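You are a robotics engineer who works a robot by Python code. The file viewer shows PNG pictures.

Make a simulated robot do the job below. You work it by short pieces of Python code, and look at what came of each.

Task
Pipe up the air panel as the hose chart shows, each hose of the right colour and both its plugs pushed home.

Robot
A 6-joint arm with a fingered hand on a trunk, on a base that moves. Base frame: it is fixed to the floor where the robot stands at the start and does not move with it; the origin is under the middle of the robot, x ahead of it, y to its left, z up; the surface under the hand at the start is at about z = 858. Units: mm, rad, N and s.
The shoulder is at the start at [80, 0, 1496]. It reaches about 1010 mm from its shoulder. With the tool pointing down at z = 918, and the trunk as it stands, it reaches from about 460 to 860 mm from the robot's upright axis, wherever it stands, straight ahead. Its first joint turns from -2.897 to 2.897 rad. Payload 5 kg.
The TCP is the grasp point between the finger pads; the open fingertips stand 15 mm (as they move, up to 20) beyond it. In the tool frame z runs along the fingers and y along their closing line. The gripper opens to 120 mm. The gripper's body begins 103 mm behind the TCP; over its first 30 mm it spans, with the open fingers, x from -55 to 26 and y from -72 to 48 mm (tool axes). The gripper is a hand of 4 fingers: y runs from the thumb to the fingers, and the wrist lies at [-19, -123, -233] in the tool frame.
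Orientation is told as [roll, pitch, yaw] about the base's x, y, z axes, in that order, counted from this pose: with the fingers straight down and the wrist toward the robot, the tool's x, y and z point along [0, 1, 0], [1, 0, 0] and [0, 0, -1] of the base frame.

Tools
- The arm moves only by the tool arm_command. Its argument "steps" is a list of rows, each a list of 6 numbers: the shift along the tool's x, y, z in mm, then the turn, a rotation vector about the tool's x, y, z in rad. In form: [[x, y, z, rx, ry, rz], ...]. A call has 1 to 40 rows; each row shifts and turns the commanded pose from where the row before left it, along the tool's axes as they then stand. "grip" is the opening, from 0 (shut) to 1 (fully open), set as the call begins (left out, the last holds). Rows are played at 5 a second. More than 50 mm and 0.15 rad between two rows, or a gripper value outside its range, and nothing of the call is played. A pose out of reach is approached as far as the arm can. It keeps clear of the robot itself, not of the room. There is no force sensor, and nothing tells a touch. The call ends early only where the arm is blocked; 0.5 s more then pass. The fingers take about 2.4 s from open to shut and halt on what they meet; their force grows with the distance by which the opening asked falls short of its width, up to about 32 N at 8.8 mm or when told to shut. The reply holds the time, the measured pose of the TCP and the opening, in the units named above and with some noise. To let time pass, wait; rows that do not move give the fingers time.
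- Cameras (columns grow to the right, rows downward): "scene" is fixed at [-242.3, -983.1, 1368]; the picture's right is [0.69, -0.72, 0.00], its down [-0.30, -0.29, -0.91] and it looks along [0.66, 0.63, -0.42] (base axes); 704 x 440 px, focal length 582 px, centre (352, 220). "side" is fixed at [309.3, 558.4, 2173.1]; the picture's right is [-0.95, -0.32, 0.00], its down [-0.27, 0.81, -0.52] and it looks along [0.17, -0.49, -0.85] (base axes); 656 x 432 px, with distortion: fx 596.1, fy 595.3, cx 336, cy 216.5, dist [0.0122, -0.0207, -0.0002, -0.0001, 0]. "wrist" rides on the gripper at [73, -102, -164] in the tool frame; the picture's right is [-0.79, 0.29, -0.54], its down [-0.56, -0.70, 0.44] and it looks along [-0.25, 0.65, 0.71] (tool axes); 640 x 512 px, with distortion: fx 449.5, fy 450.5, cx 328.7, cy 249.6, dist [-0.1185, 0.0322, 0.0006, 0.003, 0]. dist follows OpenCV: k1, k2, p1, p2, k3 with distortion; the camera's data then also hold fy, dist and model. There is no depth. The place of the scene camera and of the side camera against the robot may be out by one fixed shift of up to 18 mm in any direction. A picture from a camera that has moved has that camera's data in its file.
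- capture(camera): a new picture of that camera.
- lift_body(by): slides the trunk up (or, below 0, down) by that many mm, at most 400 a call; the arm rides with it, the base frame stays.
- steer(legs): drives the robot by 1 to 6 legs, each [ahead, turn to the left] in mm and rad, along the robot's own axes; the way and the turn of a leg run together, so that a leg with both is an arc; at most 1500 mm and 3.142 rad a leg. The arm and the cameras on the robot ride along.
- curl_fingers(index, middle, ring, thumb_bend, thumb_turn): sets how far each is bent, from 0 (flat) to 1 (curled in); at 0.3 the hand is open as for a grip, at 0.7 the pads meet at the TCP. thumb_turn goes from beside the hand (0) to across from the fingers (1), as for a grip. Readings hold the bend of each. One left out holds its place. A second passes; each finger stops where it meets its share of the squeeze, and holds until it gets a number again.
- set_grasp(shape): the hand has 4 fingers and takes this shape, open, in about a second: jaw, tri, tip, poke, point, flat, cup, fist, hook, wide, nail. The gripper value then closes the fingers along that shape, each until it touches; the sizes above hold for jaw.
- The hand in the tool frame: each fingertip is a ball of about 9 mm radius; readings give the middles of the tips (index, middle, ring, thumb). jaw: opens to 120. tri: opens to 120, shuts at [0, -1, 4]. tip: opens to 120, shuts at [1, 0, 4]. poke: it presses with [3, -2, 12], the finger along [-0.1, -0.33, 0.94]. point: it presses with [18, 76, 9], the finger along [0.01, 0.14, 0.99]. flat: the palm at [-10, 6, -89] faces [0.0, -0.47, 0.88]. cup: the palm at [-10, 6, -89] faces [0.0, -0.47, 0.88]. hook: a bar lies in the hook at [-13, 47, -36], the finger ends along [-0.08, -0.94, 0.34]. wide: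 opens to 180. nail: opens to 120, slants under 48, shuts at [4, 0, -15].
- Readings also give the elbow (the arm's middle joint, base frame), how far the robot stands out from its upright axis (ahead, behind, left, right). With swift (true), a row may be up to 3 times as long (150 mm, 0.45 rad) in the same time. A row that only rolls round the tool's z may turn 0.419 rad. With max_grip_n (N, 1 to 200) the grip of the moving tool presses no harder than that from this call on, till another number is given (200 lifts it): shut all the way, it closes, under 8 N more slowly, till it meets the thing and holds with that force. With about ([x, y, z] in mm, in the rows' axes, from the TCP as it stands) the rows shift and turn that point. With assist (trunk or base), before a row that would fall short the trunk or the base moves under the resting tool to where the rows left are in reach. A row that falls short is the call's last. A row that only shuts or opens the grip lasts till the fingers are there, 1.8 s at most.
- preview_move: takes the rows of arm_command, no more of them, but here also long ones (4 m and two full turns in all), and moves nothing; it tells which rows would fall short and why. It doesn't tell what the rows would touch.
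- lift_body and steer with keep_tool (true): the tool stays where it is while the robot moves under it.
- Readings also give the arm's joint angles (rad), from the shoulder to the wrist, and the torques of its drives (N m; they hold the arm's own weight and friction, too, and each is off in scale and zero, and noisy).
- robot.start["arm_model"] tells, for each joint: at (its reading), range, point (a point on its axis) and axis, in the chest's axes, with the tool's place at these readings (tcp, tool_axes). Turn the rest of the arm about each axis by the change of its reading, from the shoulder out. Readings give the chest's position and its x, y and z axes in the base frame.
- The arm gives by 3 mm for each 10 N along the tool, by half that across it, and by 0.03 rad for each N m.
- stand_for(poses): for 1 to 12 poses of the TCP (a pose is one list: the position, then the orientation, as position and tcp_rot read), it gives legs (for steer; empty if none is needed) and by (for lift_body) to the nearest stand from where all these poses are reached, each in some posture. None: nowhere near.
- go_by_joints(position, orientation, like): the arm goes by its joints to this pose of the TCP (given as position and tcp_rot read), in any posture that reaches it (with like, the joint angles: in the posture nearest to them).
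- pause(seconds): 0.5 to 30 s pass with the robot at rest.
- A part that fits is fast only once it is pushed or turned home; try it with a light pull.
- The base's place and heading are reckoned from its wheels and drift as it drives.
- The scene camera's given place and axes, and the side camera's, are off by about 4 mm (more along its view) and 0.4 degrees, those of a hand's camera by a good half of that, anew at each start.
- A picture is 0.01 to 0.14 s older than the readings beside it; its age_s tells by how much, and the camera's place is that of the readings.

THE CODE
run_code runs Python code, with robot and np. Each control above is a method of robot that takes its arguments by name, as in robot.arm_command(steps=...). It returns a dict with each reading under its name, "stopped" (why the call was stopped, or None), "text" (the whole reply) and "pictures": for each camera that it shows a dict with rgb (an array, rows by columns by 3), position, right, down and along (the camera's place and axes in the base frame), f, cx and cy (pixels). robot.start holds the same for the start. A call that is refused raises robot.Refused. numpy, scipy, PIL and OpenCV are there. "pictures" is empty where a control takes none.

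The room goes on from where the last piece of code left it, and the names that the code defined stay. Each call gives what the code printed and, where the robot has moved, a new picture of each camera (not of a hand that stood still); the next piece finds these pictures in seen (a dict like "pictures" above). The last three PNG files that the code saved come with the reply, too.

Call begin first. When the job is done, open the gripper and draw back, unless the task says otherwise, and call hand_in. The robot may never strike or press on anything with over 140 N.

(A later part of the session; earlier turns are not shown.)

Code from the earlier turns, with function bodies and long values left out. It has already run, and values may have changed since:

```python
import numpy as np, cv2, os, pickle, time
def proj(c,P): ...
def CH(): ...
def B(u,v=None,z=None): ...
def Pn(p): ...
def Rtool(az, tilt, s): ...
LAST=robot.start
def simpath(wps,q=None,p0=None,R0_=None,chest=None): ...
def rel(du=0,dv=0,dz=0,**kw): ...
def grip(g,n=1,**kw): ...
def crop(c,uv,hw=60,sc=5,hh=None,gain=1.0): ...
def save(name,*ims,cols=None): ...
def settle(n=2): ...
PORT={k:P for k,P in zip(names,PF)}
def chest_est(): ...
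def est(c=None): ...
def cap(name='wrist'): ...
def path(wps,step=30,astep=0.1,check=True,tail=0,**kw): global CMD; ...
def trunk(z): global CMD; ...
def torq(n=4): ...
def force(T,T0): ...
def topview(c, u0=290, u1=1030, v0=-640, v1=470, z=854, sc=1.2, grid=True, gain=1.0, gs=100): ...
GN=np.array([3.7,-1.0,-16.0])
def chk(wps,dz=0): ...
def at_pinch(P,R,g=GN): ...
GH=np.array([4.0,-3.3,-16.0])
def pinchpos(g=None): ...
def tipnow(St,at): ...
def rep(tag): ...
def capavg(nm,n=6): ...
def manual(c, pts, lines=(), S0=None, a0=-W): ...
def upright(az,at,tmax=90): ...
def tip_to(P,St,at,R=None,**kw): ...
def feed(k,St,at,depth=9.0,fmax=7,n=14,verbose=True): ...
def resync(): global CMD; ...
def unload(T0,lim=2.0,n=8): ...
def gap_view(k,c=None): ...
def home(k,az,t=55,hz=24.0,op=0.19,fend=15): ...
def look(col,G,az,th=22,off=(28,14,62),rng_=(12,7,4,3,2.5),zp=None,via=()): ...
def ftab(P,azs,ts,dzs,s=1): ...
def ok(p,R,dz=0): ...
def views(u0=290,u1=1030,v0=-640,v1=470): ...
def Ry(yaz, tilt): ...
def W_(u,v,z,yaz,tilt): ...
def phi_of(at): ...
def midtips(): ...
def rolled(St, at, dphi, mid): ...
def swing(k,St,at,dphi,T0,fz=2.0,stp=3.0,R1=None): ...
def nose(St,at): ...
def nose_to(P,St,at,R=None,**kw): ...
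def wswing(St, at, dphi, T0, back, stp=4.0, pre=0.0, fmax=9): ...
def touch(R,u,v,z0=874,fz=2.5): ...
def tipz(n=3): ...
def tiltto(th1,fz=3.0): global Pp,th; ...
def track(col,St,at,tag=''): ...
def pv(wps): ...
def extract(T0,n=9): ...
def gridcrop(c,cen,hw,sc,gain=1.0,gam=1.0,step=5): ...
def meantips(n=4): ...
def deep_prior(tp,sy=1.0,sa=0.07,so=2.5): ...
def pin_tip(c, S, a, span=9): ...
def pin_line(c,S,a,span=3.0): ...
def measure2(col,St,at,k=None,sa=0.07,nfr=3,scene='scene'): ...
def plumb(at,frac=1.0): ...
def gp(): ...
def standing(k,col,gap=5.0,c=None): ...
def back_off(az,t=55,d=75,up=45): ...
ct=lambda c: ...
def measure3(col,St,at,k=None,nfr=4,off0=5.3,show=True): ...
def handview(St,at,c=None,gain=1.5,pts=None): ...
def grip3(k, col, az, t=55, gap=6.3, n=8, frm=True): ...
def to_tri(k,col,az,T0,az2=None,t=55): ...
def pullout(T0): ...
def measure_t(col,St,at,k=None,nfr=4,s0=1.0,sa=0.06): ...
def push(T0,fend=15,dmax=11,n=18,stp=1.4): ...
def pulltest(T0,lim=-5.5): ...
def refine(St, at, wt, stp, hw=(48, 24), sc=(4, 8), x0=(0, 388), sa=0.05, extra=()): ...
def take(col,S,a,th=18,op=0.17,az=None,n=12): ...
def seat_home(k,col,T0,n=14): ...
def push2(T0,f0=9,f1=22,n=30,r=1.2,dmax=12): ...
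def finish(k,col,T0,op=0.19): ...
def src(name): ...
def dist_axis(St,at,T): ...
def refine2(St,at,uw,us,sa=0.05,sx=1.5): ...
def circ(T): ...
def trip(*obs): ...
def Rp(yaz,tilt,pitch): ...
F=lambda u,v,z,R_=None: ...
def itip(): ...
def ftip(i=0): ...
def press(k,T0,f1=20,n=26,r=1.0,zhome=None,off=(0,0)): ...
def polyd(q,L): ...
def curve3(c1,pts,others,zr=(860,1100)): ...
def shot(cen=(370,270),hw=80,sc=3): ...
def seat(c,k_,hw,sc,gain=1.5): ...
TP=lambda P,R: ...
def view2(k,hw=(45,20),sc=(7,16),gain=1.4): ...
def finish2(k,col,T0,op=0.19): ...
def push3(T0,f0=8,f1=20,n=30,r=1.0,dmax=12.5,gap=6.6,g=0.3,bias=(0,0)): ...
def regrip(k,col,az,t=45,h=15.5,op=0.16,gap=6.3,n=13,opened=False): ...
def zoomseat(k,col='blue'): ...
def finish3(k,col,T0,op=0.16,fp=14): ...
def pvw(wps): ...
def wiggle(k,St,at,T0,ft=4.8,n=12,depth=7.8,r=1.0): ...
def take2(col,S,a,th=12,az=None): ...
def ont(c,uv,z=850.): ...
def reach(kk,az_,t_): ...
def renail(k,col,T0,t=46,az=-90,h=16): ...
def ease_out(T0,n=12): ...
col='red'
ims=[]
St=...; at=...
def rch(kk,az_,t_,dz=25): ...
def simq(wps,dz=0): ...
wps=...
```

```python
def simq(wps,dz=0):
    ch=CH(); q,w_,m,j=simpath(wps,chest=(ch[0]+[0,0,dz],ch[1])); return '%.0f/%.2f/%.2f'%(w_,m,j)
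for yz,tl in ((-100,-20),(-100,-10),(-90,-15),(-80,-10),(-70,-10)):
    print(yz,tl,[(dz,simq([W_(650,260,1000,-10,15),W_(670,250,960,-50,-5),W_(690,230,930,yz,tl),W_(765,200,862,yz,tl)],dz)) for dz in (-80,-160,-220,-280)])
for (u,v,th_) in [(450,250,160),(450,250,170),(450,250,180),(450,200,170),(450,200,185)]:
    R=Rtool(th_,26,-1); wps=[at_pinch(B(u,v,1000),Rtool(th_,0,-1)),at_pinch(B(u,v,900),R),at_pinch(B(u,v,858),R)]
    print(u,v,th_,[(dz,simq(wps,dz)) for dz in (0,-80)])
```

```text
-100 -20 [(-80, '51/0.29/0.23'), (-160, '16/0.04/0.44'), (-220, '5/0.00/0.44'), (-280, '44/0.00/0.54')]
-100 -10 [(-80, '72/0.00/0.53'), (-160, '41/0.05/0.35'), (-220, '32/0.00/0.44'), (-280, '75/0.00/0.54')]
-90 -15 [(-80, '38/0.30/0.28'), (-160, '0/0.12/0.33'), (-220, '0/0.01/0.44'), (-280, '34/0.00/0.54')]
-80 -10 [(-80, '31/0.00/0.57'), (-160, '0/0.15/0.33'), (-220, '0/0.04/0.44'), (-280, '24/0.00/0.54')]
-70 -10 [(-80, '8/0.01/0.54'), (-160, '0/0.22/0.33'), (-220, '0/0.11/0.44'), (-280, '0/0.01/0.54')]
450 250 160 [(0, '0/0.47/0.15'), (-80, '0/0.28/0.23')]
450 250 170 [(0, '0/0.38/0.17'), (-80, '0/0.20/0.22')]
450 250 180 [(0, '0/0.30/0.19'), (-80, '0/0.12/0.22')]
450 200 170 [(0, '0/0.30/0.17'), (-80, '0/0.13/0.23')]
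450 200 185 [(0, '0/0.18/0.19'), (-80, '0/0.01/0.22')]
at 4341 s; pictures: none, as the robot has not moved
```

```python
ims=[]
wps=[W_(640,270,1000,-5,15)]
assert chk(wps); path(wps,step=20,tail=1); St,at,im=track(col,St,at); ims.append(im)
wps=[W_(645,270,960,-45,-5)]
trunk(1400)
assert chk(wps); path(wps,step=15,astep=0.07,tail=1); St,at,im=track(col,St,at); ims.append(im)
wps=[W_(660,255,925,-90,-15)]
assert chk(wps); path(wps,step=15,astep=0.07,tail=1); St,at,im=track(col,St,at); ims.append(im)
save('a',*ims); cd=capavg('side'); save('b',topview(cd,290,900,-150,470,z=856.5,sc=1.3))
```

```text
sim err 0.0 margin 0.60 jump 0.10 [-0.22  0.39  1.39 -0.57 -1.38  0.56]
 t4342.5 n39 rms0.53 S [ 14.67  -2.43 -10.19] phi -8.0 yaw -2.7 grip 8.9 off [ 0.88 -0.6   6.47] w 5.3
sim err 0.0 margin 0.25 jump 0.10 [-0.23  0.48  1.55 -0.62 -1.75  1.18]
 t4348.7 n40 rms0.64 S [14.7  -2.15 -8.49] phi -0.3 yaw -2.6 grip 10.2 off [ 0.01 -0.59  6.88] w 5.4
sim err 0.0 margin 0.10 jump 0.10 [-0.25  0.64  1.14 -0.71 -1.9   2.06]
 t4351.6 n48 rms0.67 S [16.81 -2.32 -7.79] phi 1.8 yaw -2.4 grip 13.4 off [-0.23 -0.46  6.71] w 5.4
at 4352 s; pictures: scene, wrist, side, a.png, b.png
```

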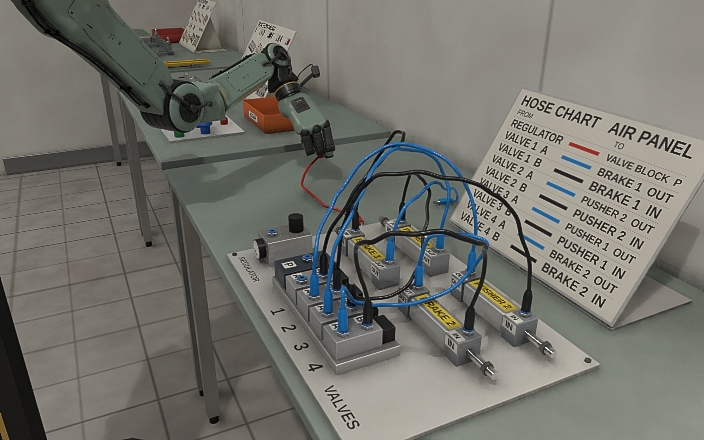

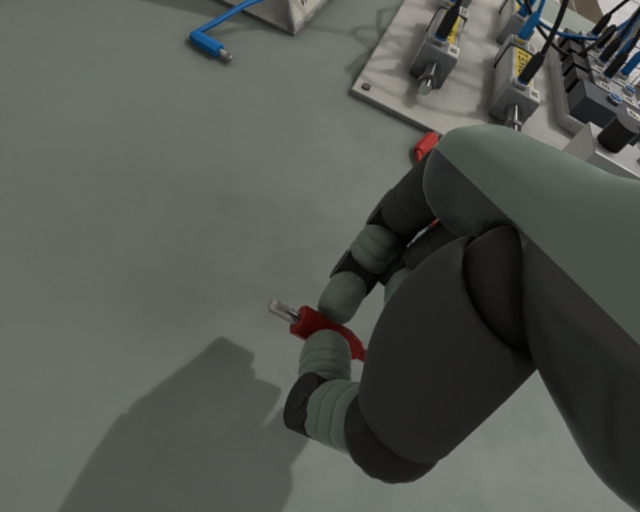

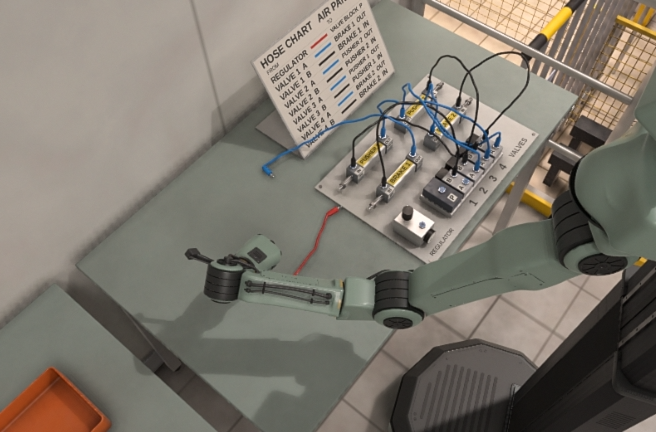

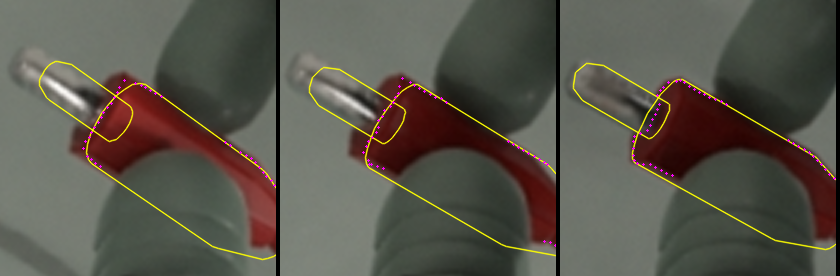

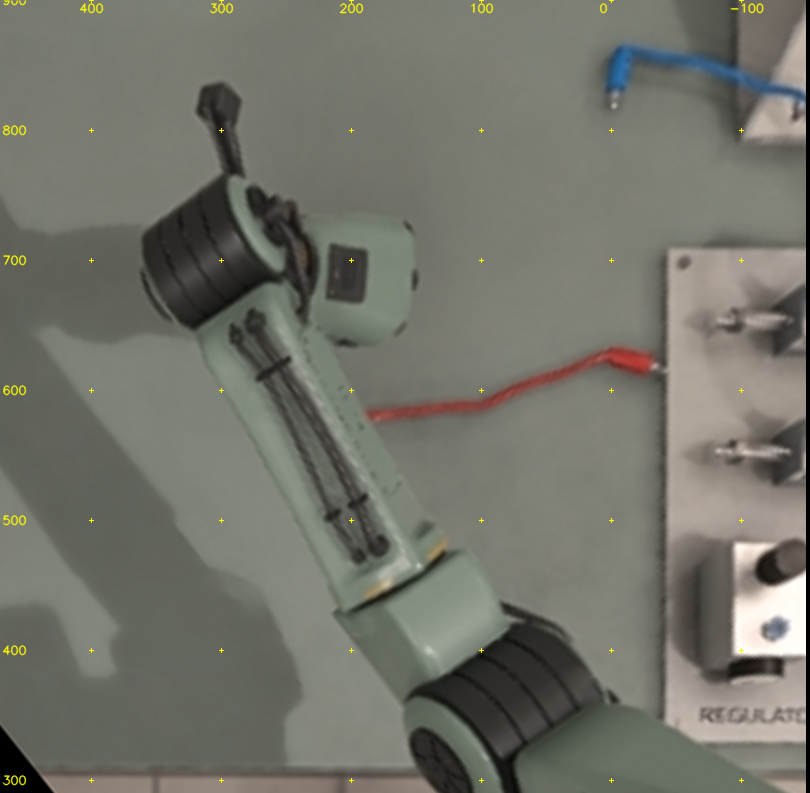

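```python
for yz,tl in ((-80,-25),(-60,-25),(-45,-20)):
    print(yz,tl,simq([W_(640,240,1000,yz,tl)]),simq([W_(640,240,1070,yz,tl),W_(600,230,1160,yz,tl),W_(530,290,1165,yz,tl)],140))
```

```text
-80 -25 0/0.10/0.17 46/0.00/0.29
-60 -25 0/0.12/0.13 0/0.07/0.31
-45 -20 0/0.12/0.11 0/0.13/0.33
at 4352 s; pictures: none, as the robot has not moved
```

```python
ims=[]
wps=[W_(645,230,980,-45,-20)]; assert chk(wps); path(wps,step=15,astep=0.07,tail=1)
trunk(1545)
wps=[W_(650,190,1080,-45,-22),W_(630,190,1165,-45,-25)]; assert chk(wps); path(wps,step=15,astep=0.07,tail=1); St,at,im=track(col,St,at); ims.append(im)
wps=[W_(530,320,1165,-45,-25)]; assert chk(wps); path(wps,step=12,astep=0.07,tail=4); St,at,im=track(col,St,at); ims.append(im)
save('a',*ims); cd=capavg('side'); cs=capavg('scene'); save('b',gridcrop(cs,(250,110),100,4),gridcrop(cd,(290,290),100,4))
```

```text
sim err 0.0 margin 0.13 jump 0.11 [-0.13  0.32  1.82 -0.51 -1.6   1.22]
sim err 0.0 margin 0.38 jump 0.08 [-0.06  0.26  2.02 -0.45 -1.63  1.16]
 t4360.9 n47 rms0.58 S [16.81 -2.05 -7.5 ] phi -1.3 yaw -2.1 grip 12.3 off [ 0.15 -0.63  7.69] w 4.5
sim err 0.0 margin 0.21 jump 0.07 [-0.45  0.24  2.05 -0.67 -1.8   1.41]
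 t4364.6 n48 rms0.58 S [16.94 -2.06 -7.65] phi -1.8 yaw -2.3 grip 12.3 off [ 0.22 -0.62  7.67] w 4.5
at 4366 s; pictures: scene, wrist, side, a.png, b.png
```

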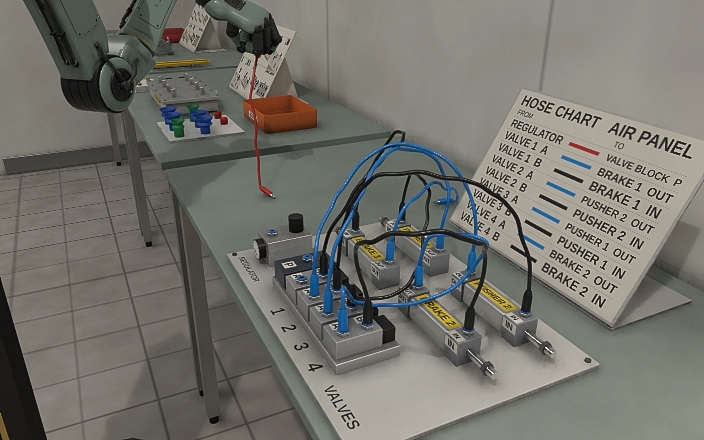

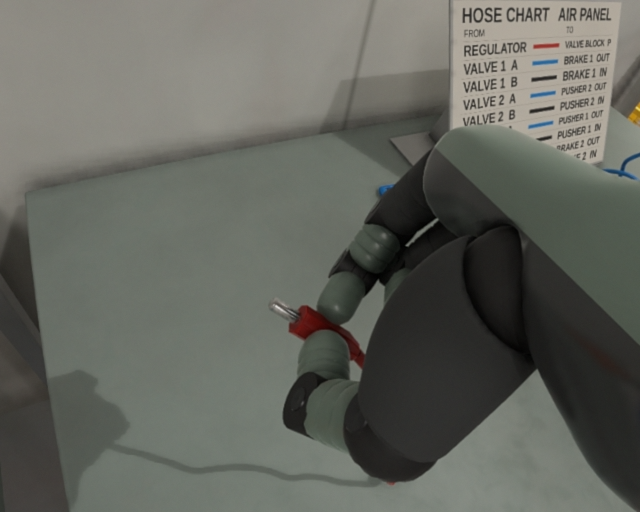

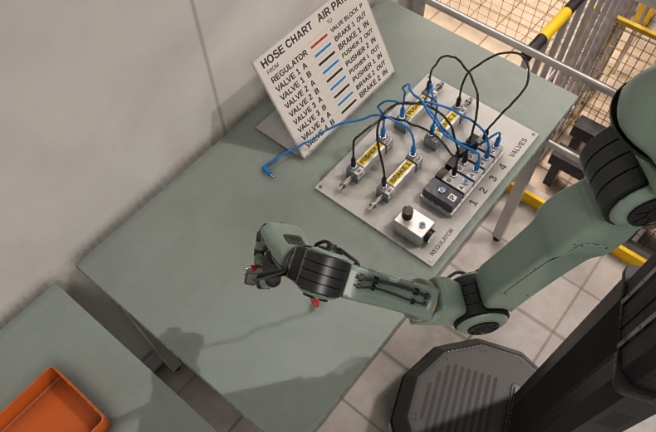

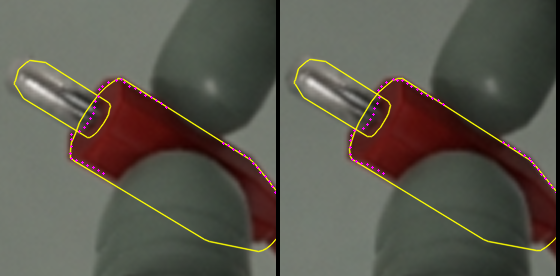

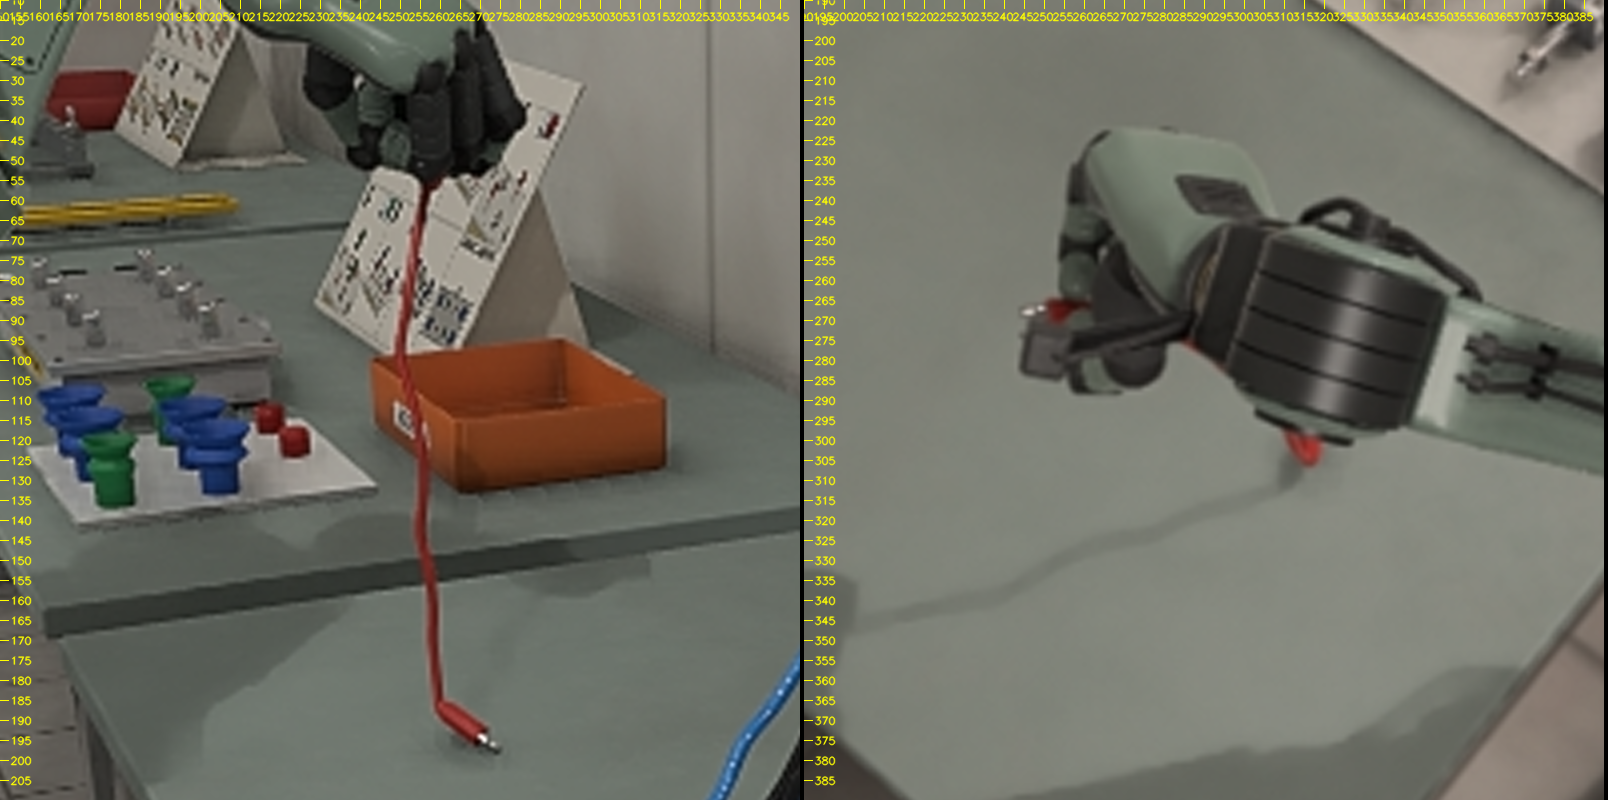

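```python
ims=[]
wps=[W_(520,335,1203,-45,-25)]; assert chk(wps); path(wps,step=8,tail=5)
cs=capavg('scene'); ims.append(crop(cs['rgb'],(255,175),40,4) if False else gridcrop(cs,(255,175),40,5))
wps=[W_(520,335,1188,-45,-25),W_(550,320,1170,-45,-25),W_(590,295,1130,-48,-24)]; assert chk(wps); path(wps,step=8,tail=2)
cs=capavg('scene'); ims.append(gridcrop(cs,(255,175),40,5))
save('a',*ims)
```

```text
sim err 0.0 margin 0.11 jump 0.05 [-0.49  0.3   2.08 -0.71 -1.9   1.36]
sim err 0.0 margin 0.14 jump 0.05 [-0.33  0.28  1.88 -0.62 -1.67  1.43]
at 4374 s; pictures: scene, wrist, side, a.png
```

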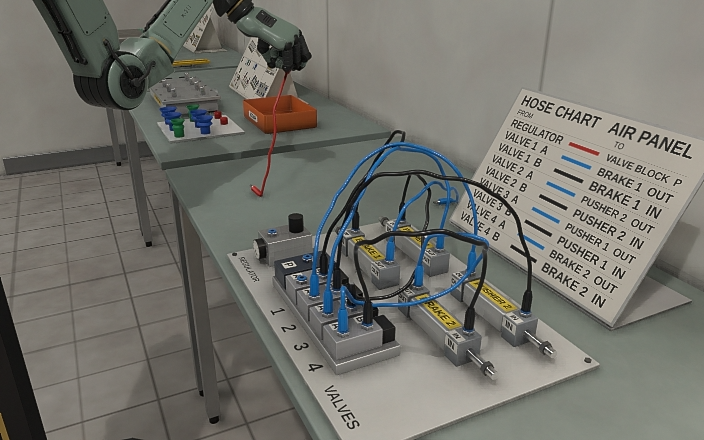

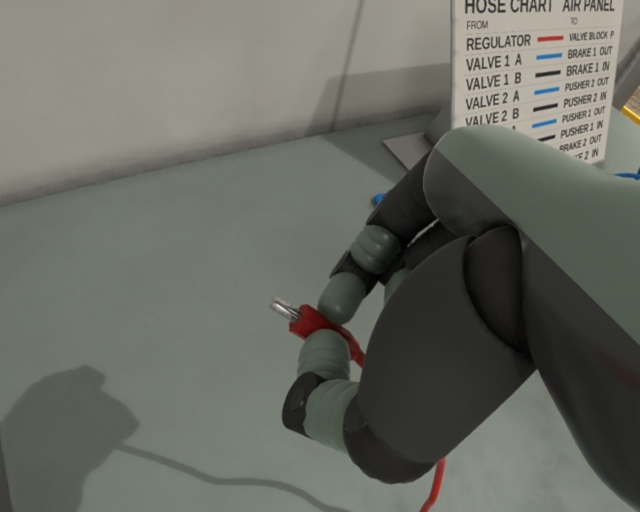

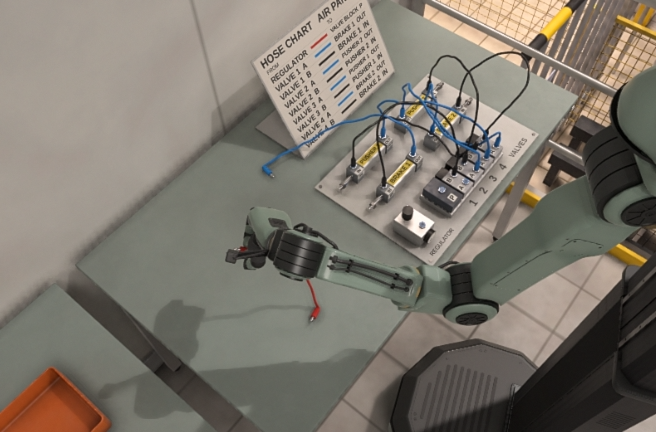

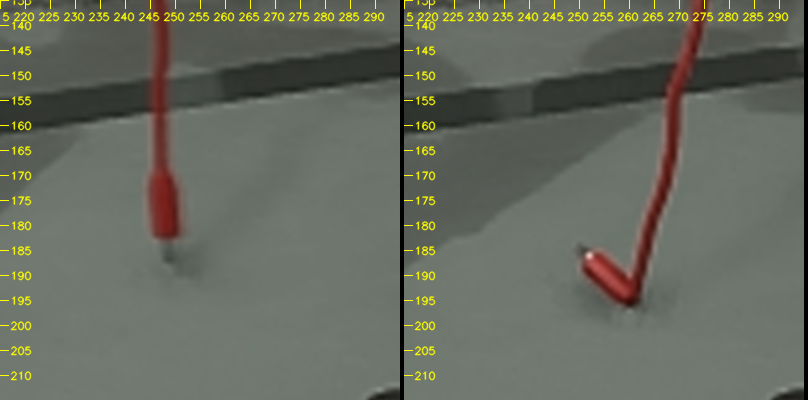

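```python
wps=[W_(650,240,1115,-52,-22),W_(700,180,1060,-60,-20)]; assert chk(wps); path(wps,step=10,tail=1)
trunk(1370)
wps=[W_(755,130,980,-72,-16),W_(785,100,900,-78,-14)]; print(simq(wps),simq(wps+[W_(790,95,860,-78,-12)])); assert chk(wps); path(wps,step=10,tail=2)
cd=capavg('side'); save('b',topview(cd,290,900,-150,470,z=856.5,sc=1.3))
```

```text
sim err 0.0 margin 0.36 jump 0.07 [-0.06  0.39  1.51 -0.6  -1.49  1.49]
0/0.19/0.11 0/0.19/0.11
sim err 0.0 margin 0.19 jump 0.11 [ 0.07  0.7   1.04 -0.66 -1.55  1.67]
at 4387 s; pictures: scene, wrist, side, b.png
```

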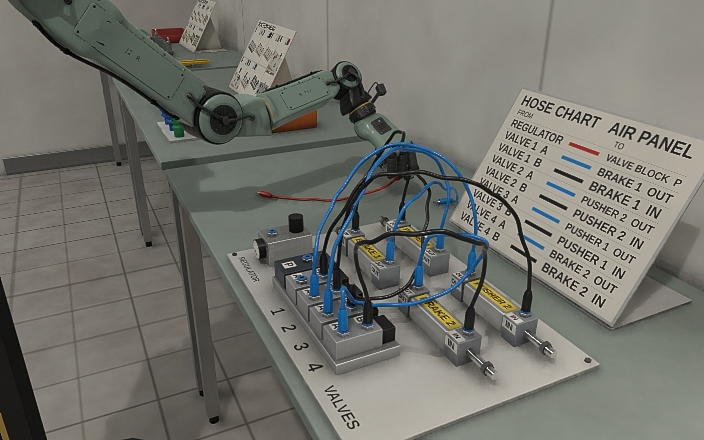

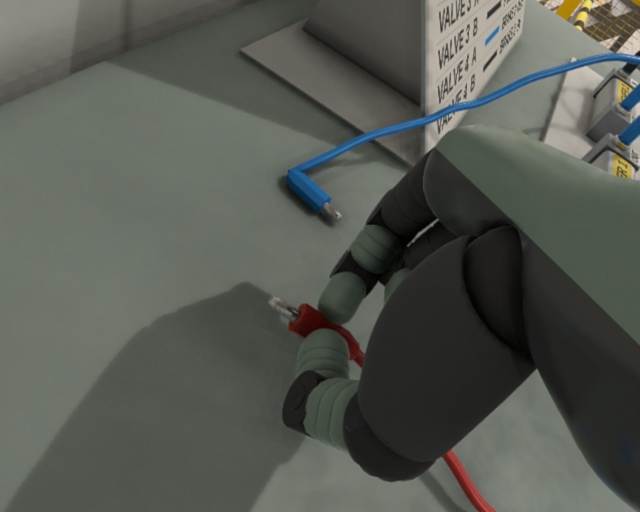

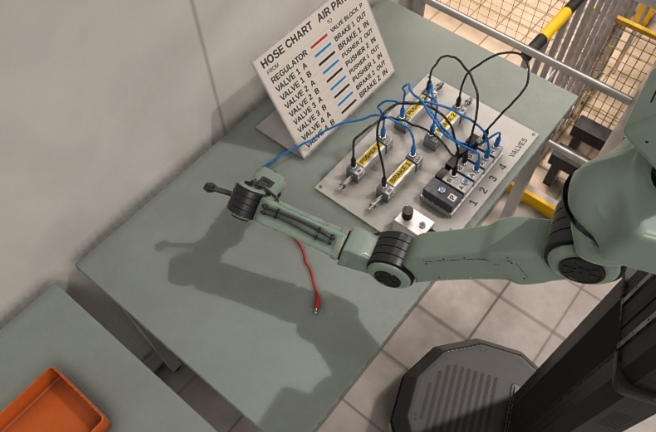

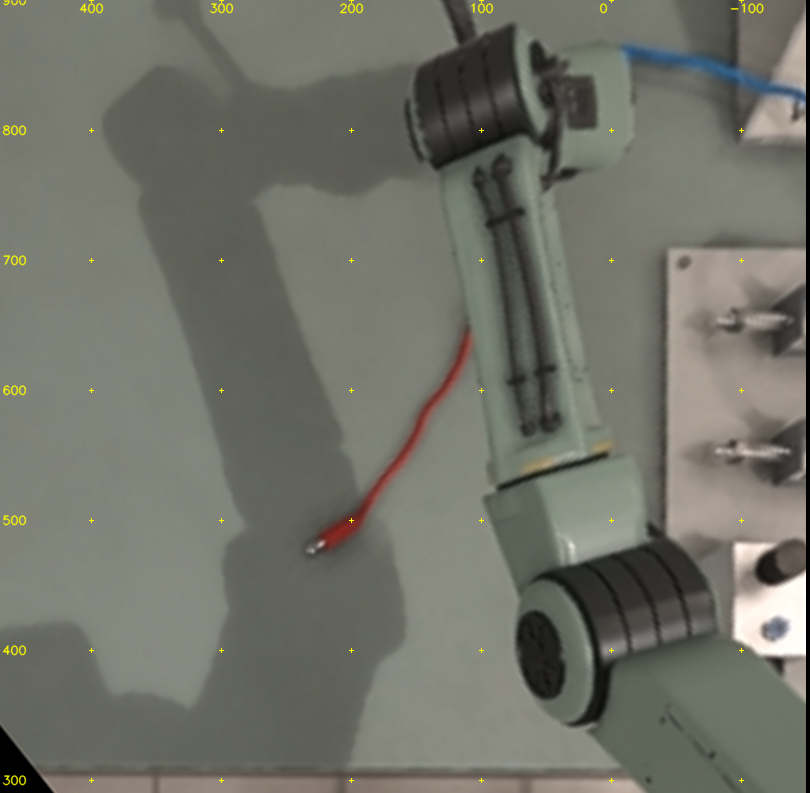

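```python
wps=[W_(806,85,880,-76,-12),W_(808,84,866,-76,-10)]; print(simq(wps)); assert chk(wps); path(wps,step=6,tail=2)
T0=torq(4)
for i in range(8):
    rel(dz=-1.3,check=False); f=force(torq(2),T0)
    if f[2]>2.5 or pinchpos()[2]<859.5: break
print(Pn(pinchpos()),f)
grip(0.18,max_grip_n=200); settle(1); c1=cap()
rel(dz=25,step=8,check=False); rel(du=-40,dz=70,step=20,tail=1)
cd=capavg('side'); save('b',topview(cd,290,900,-150,470,z=856.5,sc=1.3))
```

```text
0/0.51/0.12
sim err 0.0 margin 0.51 jump 0.12 [ 0.11  0.82  0.73 -0.65 -1.41  1.69]
[807.03  81.51 863.42] [ 0.28 -0.37  3.51]
at 4399 s; pictures: scene, wrist, side, b.png
```

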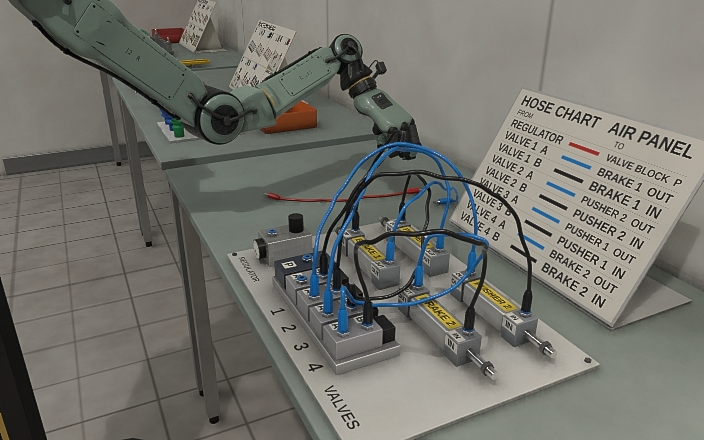

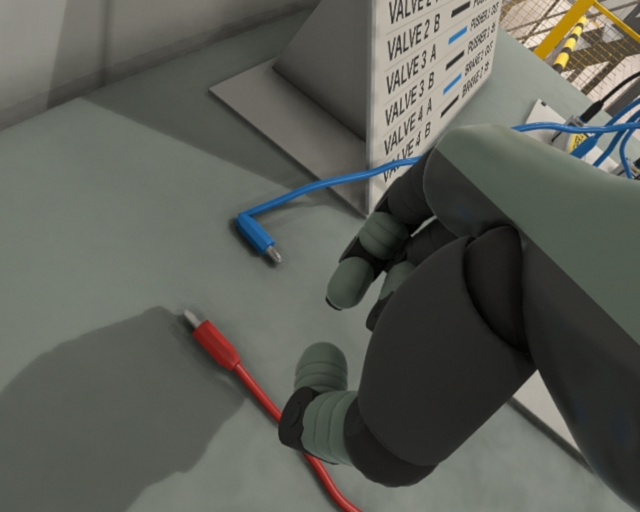

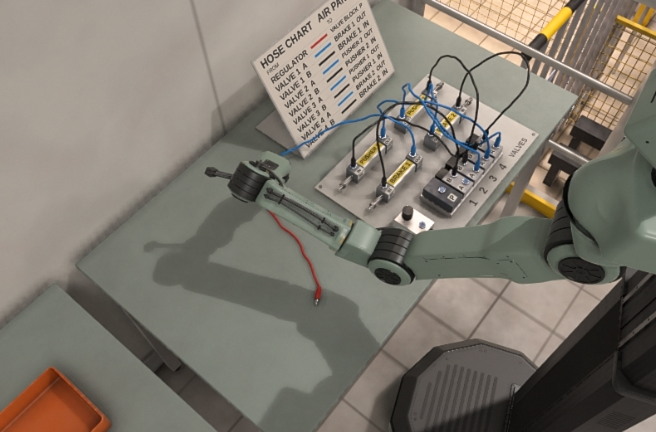

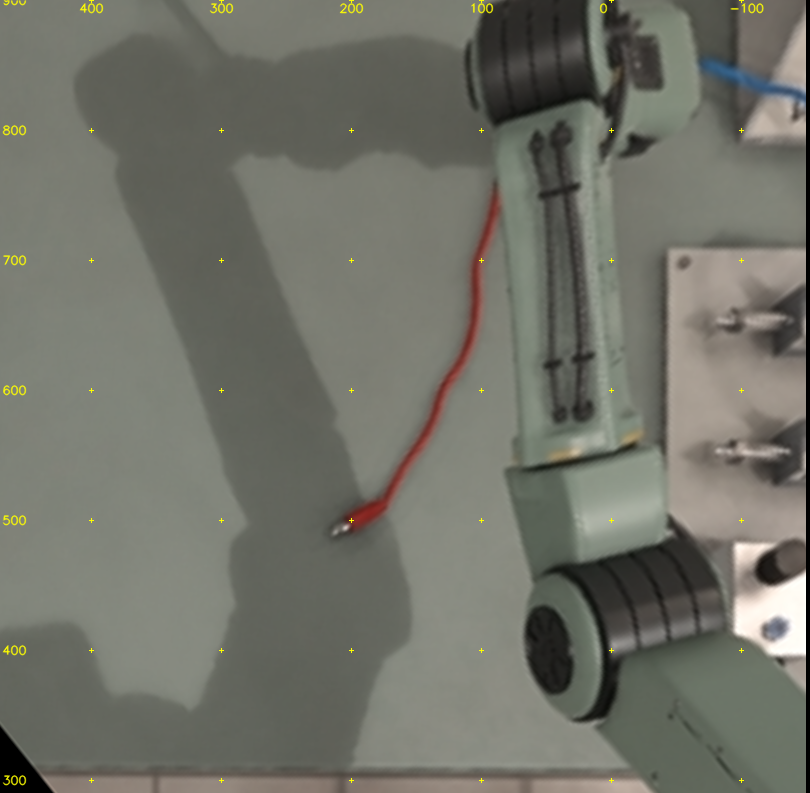

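```python
wps=[W_(700,130,1000,-35,-10),W_(620,170,1010,0,-10)]; assert chk(wps); path(wps,tail=1); trunk(1545)
S,a,im,c=look(col,B(502,190,856.5),118,th=26); save('a',im,topview(c,450,570,120,240,z=856.5,sc=4,gs=50))
```

```text
sim err 0.0 margin 0.28 jump 0.11 [ 0.16  0.34  2.05  0.02 -1.72  0.26]
sim err 0.0 margin 0.62 jump 0.13 [ 0.34  0.02  1.39  0.74 -1.07 -0.58]
plug [497.16 204.11 856.32] 119.0 72 72 0.34
at 4408 s; pictures: scene, wrist, side, a.png
```

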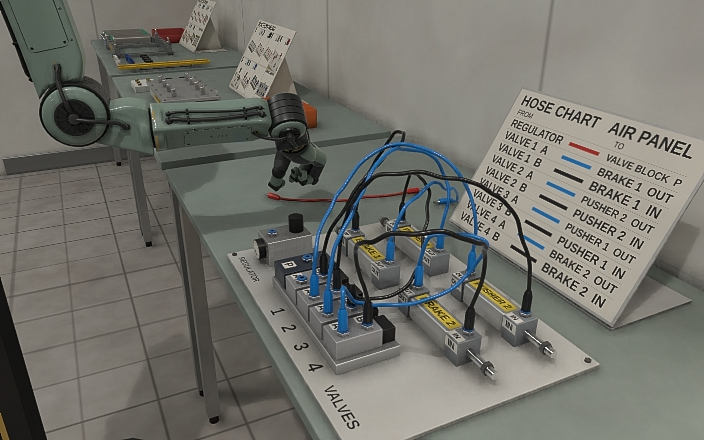

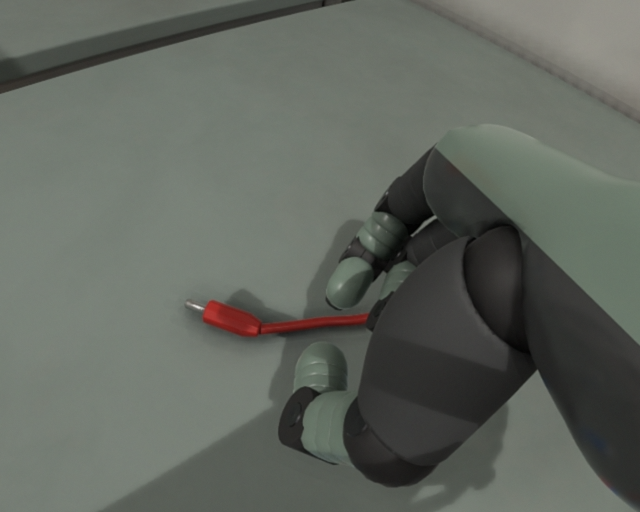

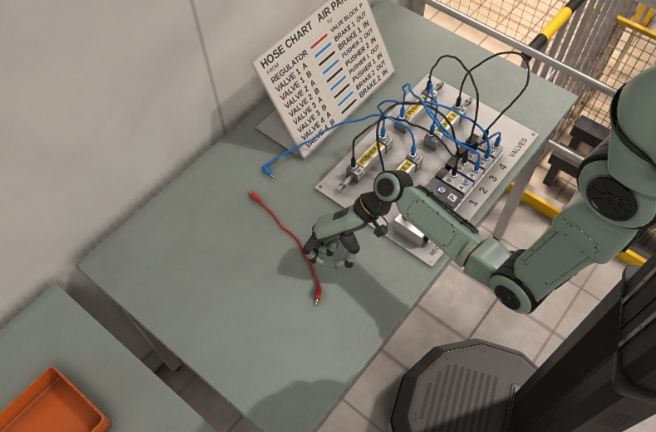

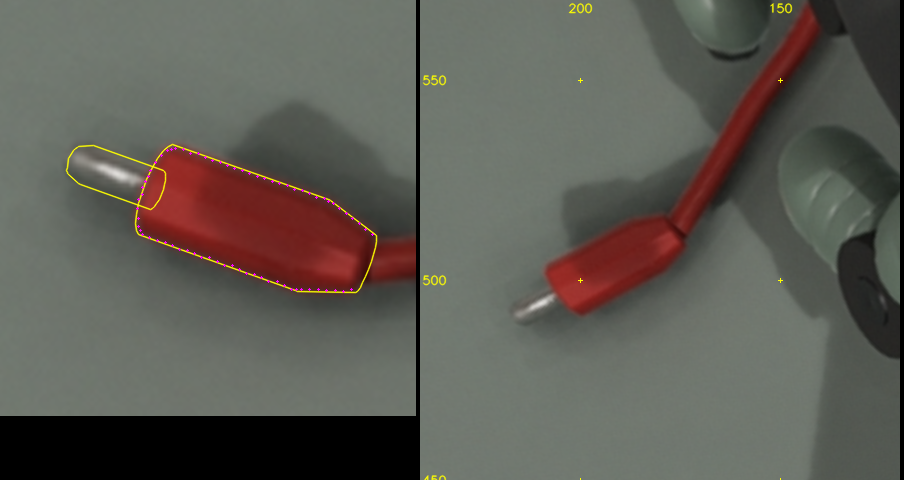

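```python
St,at,ims=take2(col,S,a,th=26); save('a',*ims)
```

```text
down: pinch-plug [0.89 0.11 4.4 ] F [-1.45  1.31  5.68]
w 8.9 F [-0.41  0.21  3.56]
 t4423.1 n51 rms0.34 S [14.66 -2.74 -4.42] phi 27.0 yaw -3.9 grip 14.3 off [-2.03  0.04  3.98] w 6.4
at 4423 s; pictures: scene, wrist, side, a.png
```

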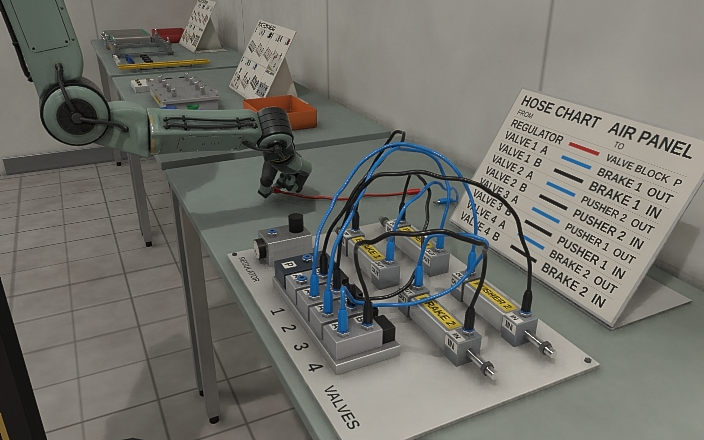

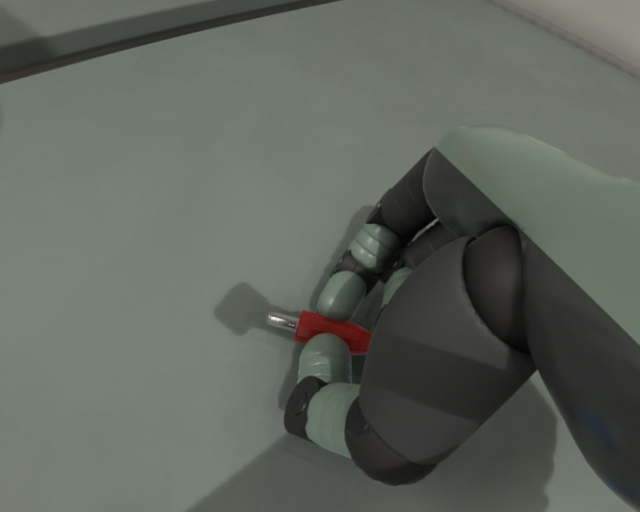

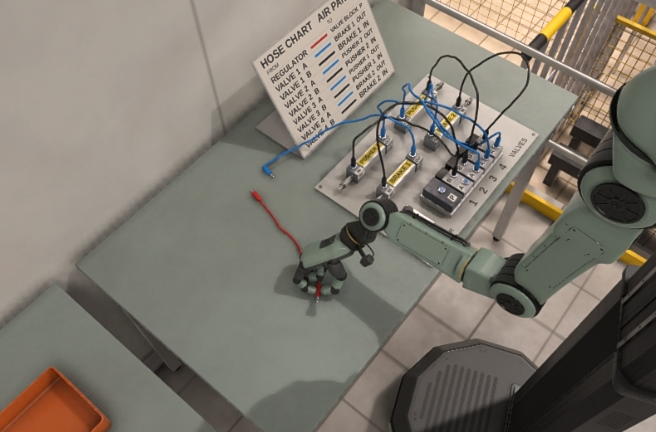

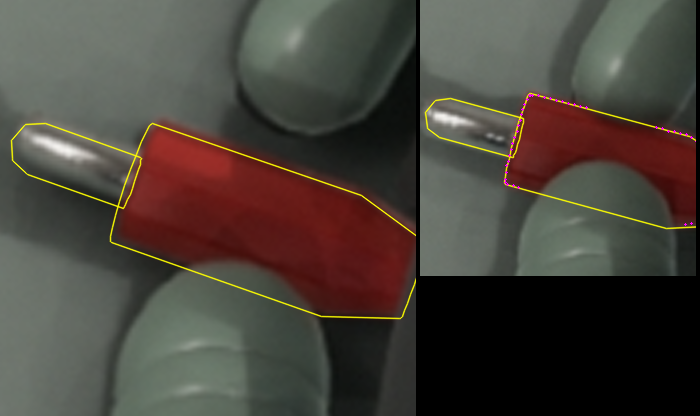

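```python
k='P'; az=-28
full=[W_(495,150,920,29,-10),W_(490,80,965,25,20),W_(490,0,1000,15,38),W_(480,-100,1020,15,38),W_(450,-180,1020,40,38),W_(428,-208,1005,60,45),W_(423,-212,985,62,64),W_(423,-212,935,62,65)]
print(simq(full),pvw(full))
ims=[]
for w in full[:3]:
    path([w],step=15,astep=0.08,tail=1); St,at,im=track(col,St,at); ims.append(im)
save('a',*ims)
```

```text
0/0.07/0.24 ok
 t4424.6 n52 rms0.40 S [14.26 -2.59 -3.01] phi 23.8 yaw -3.4 grip 14.2 off [-2.46 -0.04  5.58] w 4.5
 t4426.4 n51 rms0.47 S [14.33 -2.64 -3.06] phi 23.5 yaw -3.5 grip 14.3 off [-2.43 -0.07  5.6 ] w 4.5
 t4428.3 n52 rms0.39 S [14.53 -2.78 -3.32] phi 22.4 yaw -3.9 grip 14.2 off [-2.31 -0.11  5.58] w 4.5
at 4428 s; pictures: scene, wrist, side, a.png
```

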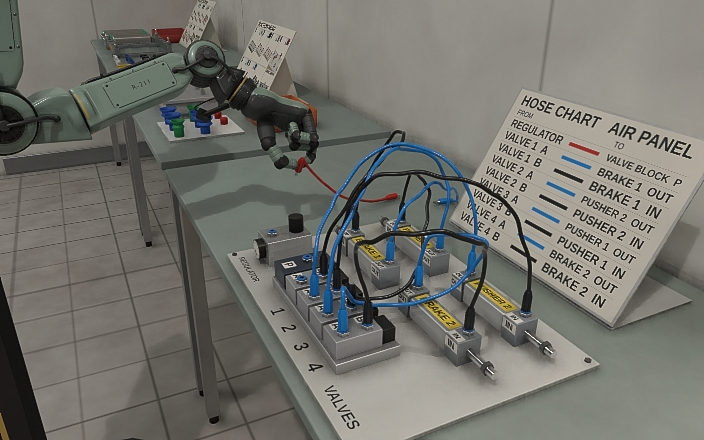

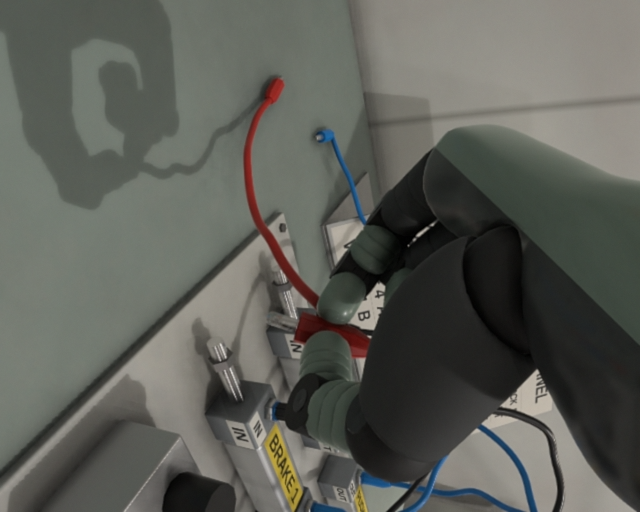

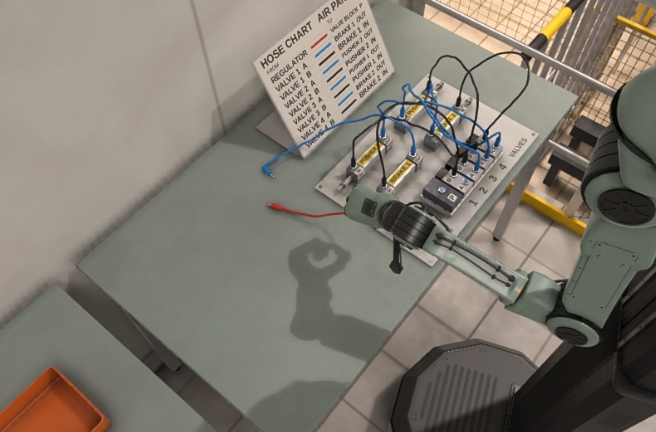

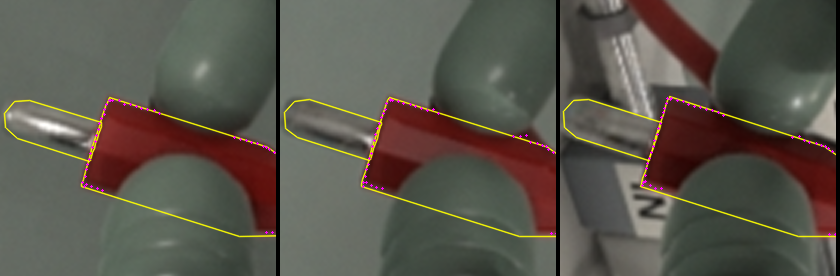

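```python
ims=[]
for w in full[3:6]:
    path([w],step=12,astep=0.07,tail=1); St,at,im=track(col,St,at); ims.append(im)
save('a',*ims); cs=capavg('scene'); save('b',gridcrop(cs,(320,210),90,5))
```

```text
t4430.5 n51 rms0.44 S [14.36 -2.71 -3.18] phi 22.4 yaw -3.6 grip 14.1 off [-2.38 -0.12  5.77] w 4.5
 t4432.5 n48 rms0.48 S [14.69 -2.8  -3.24] phi 20.7 yaw -3.5 grip 14.2 off [-2.3  -0.22  6.06] w 3.0
 t4434.3 n51 rms0.45 S [14.61 -2.27 -2.31] phi 24.3 yaw -1.9 grip 14.9 off [-2.66 -0.06  5.9 ] w 3.0
at 4434 s; pictures: scene, wrist, side, a.png, b.png
```

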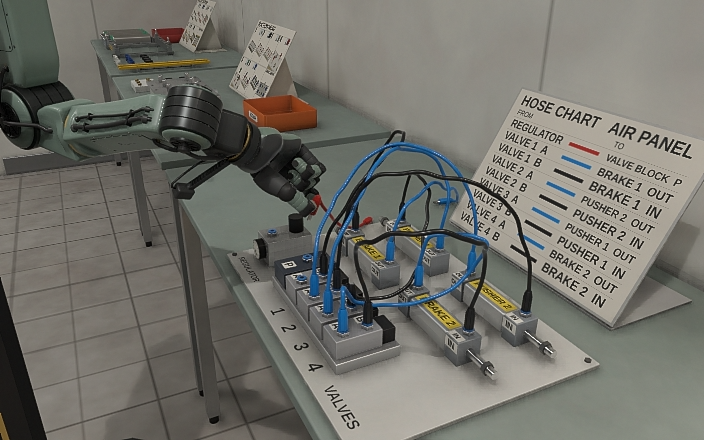

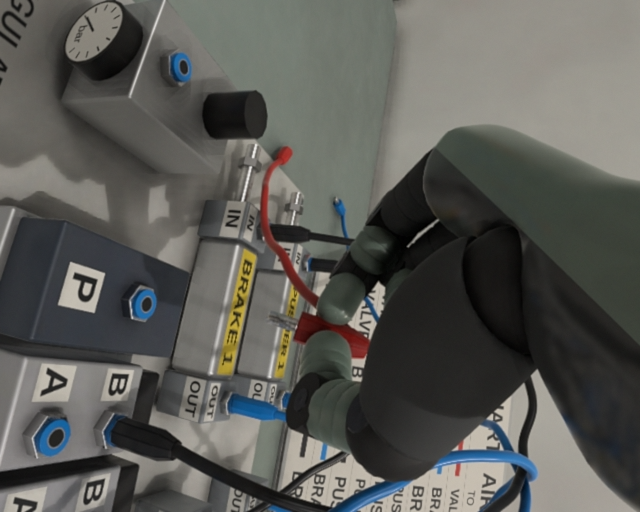

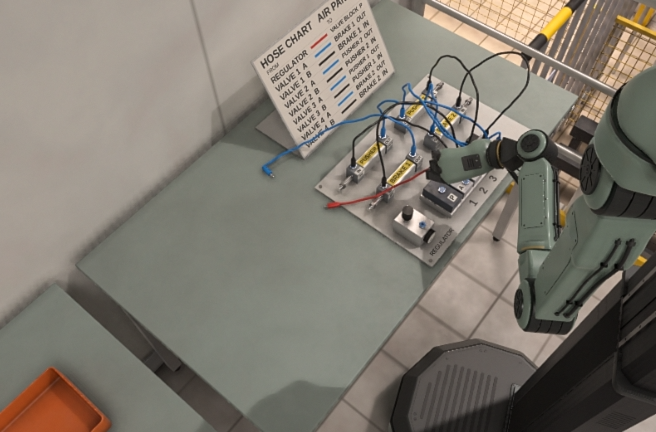

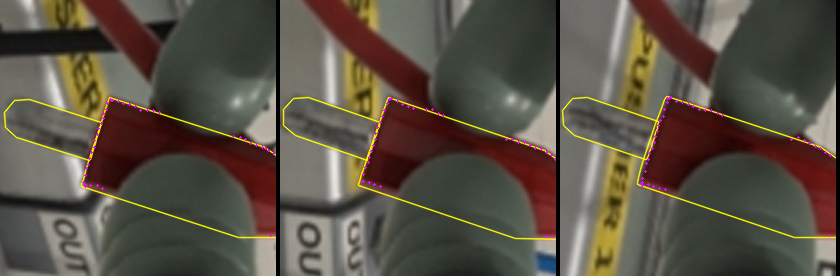

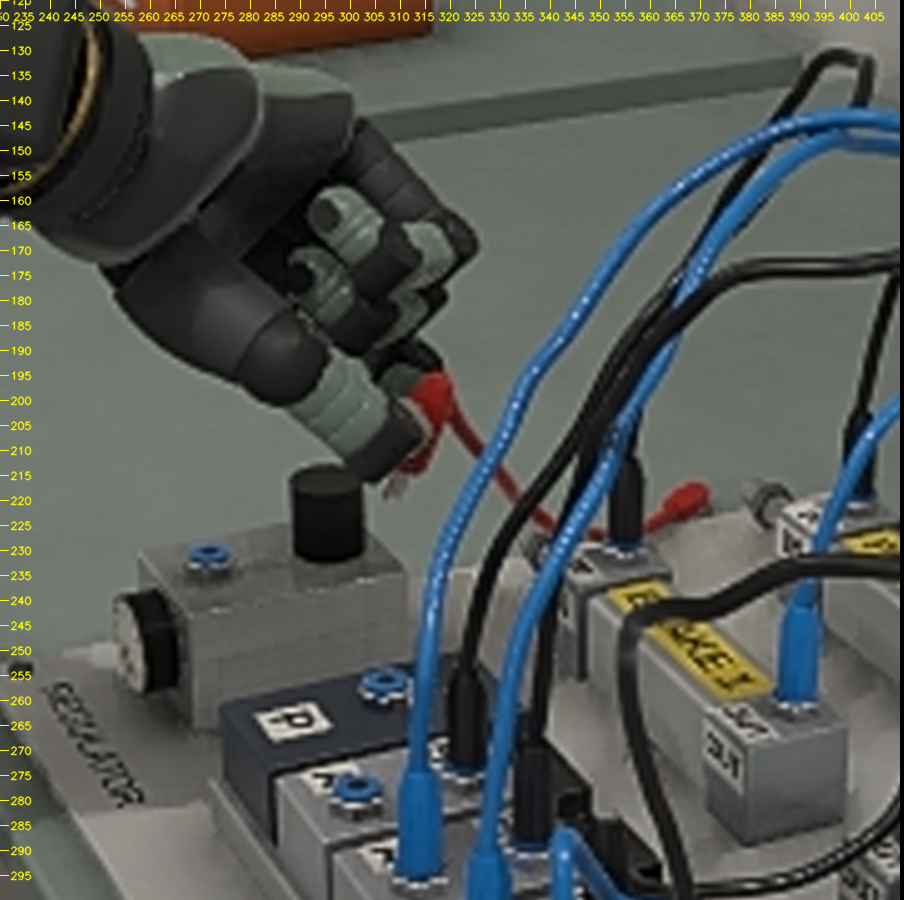

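```python
R=upright(az,at,66); wps=[TP(PORT[k]+[0,0,45],R),TP(PORT[k]+[0,0,14],R),TP(PORT[k]+[0,0,-11],R)]
print(simq(wps),pvw(wps)); path(wps[:1],step=8,astep=0.06,tail=2); St,at,im=track(col,St,at)
tip_to(PORT[k]+[0,0,14],St,at,R,step=6,tail=3)
cw=cap(); cs=capavg('scene'); p=est()[0]
print(Pn(tipnow(St,at)-PORT[k]), 'cam z',cw['position'][2])
ps=proj(cs,tipnow(St,at))[0]; print(ps,proj(cs,PORT[k]))
save('a',gridcrop(cw,(285,322),50,8),gridcrop(cs,tuple(np.round(ps-[0,6]).astype(int)),22,18))
```

```text
0/0.04/0.14 ok
 t4436.1 n51 rms0.55 S [14.7  -2.75 -3.17] phi 20.8 yaw -3.6 grip 14.3 off [-2.33 -0.14  6.08] w 3.0
[-0.11 -0.59 14.66] cam z 952.3287985292586
[307.03 248.31] [[307.18 256.01]]
at 4438 s; pictures: scene, wrist, side, a.png
```

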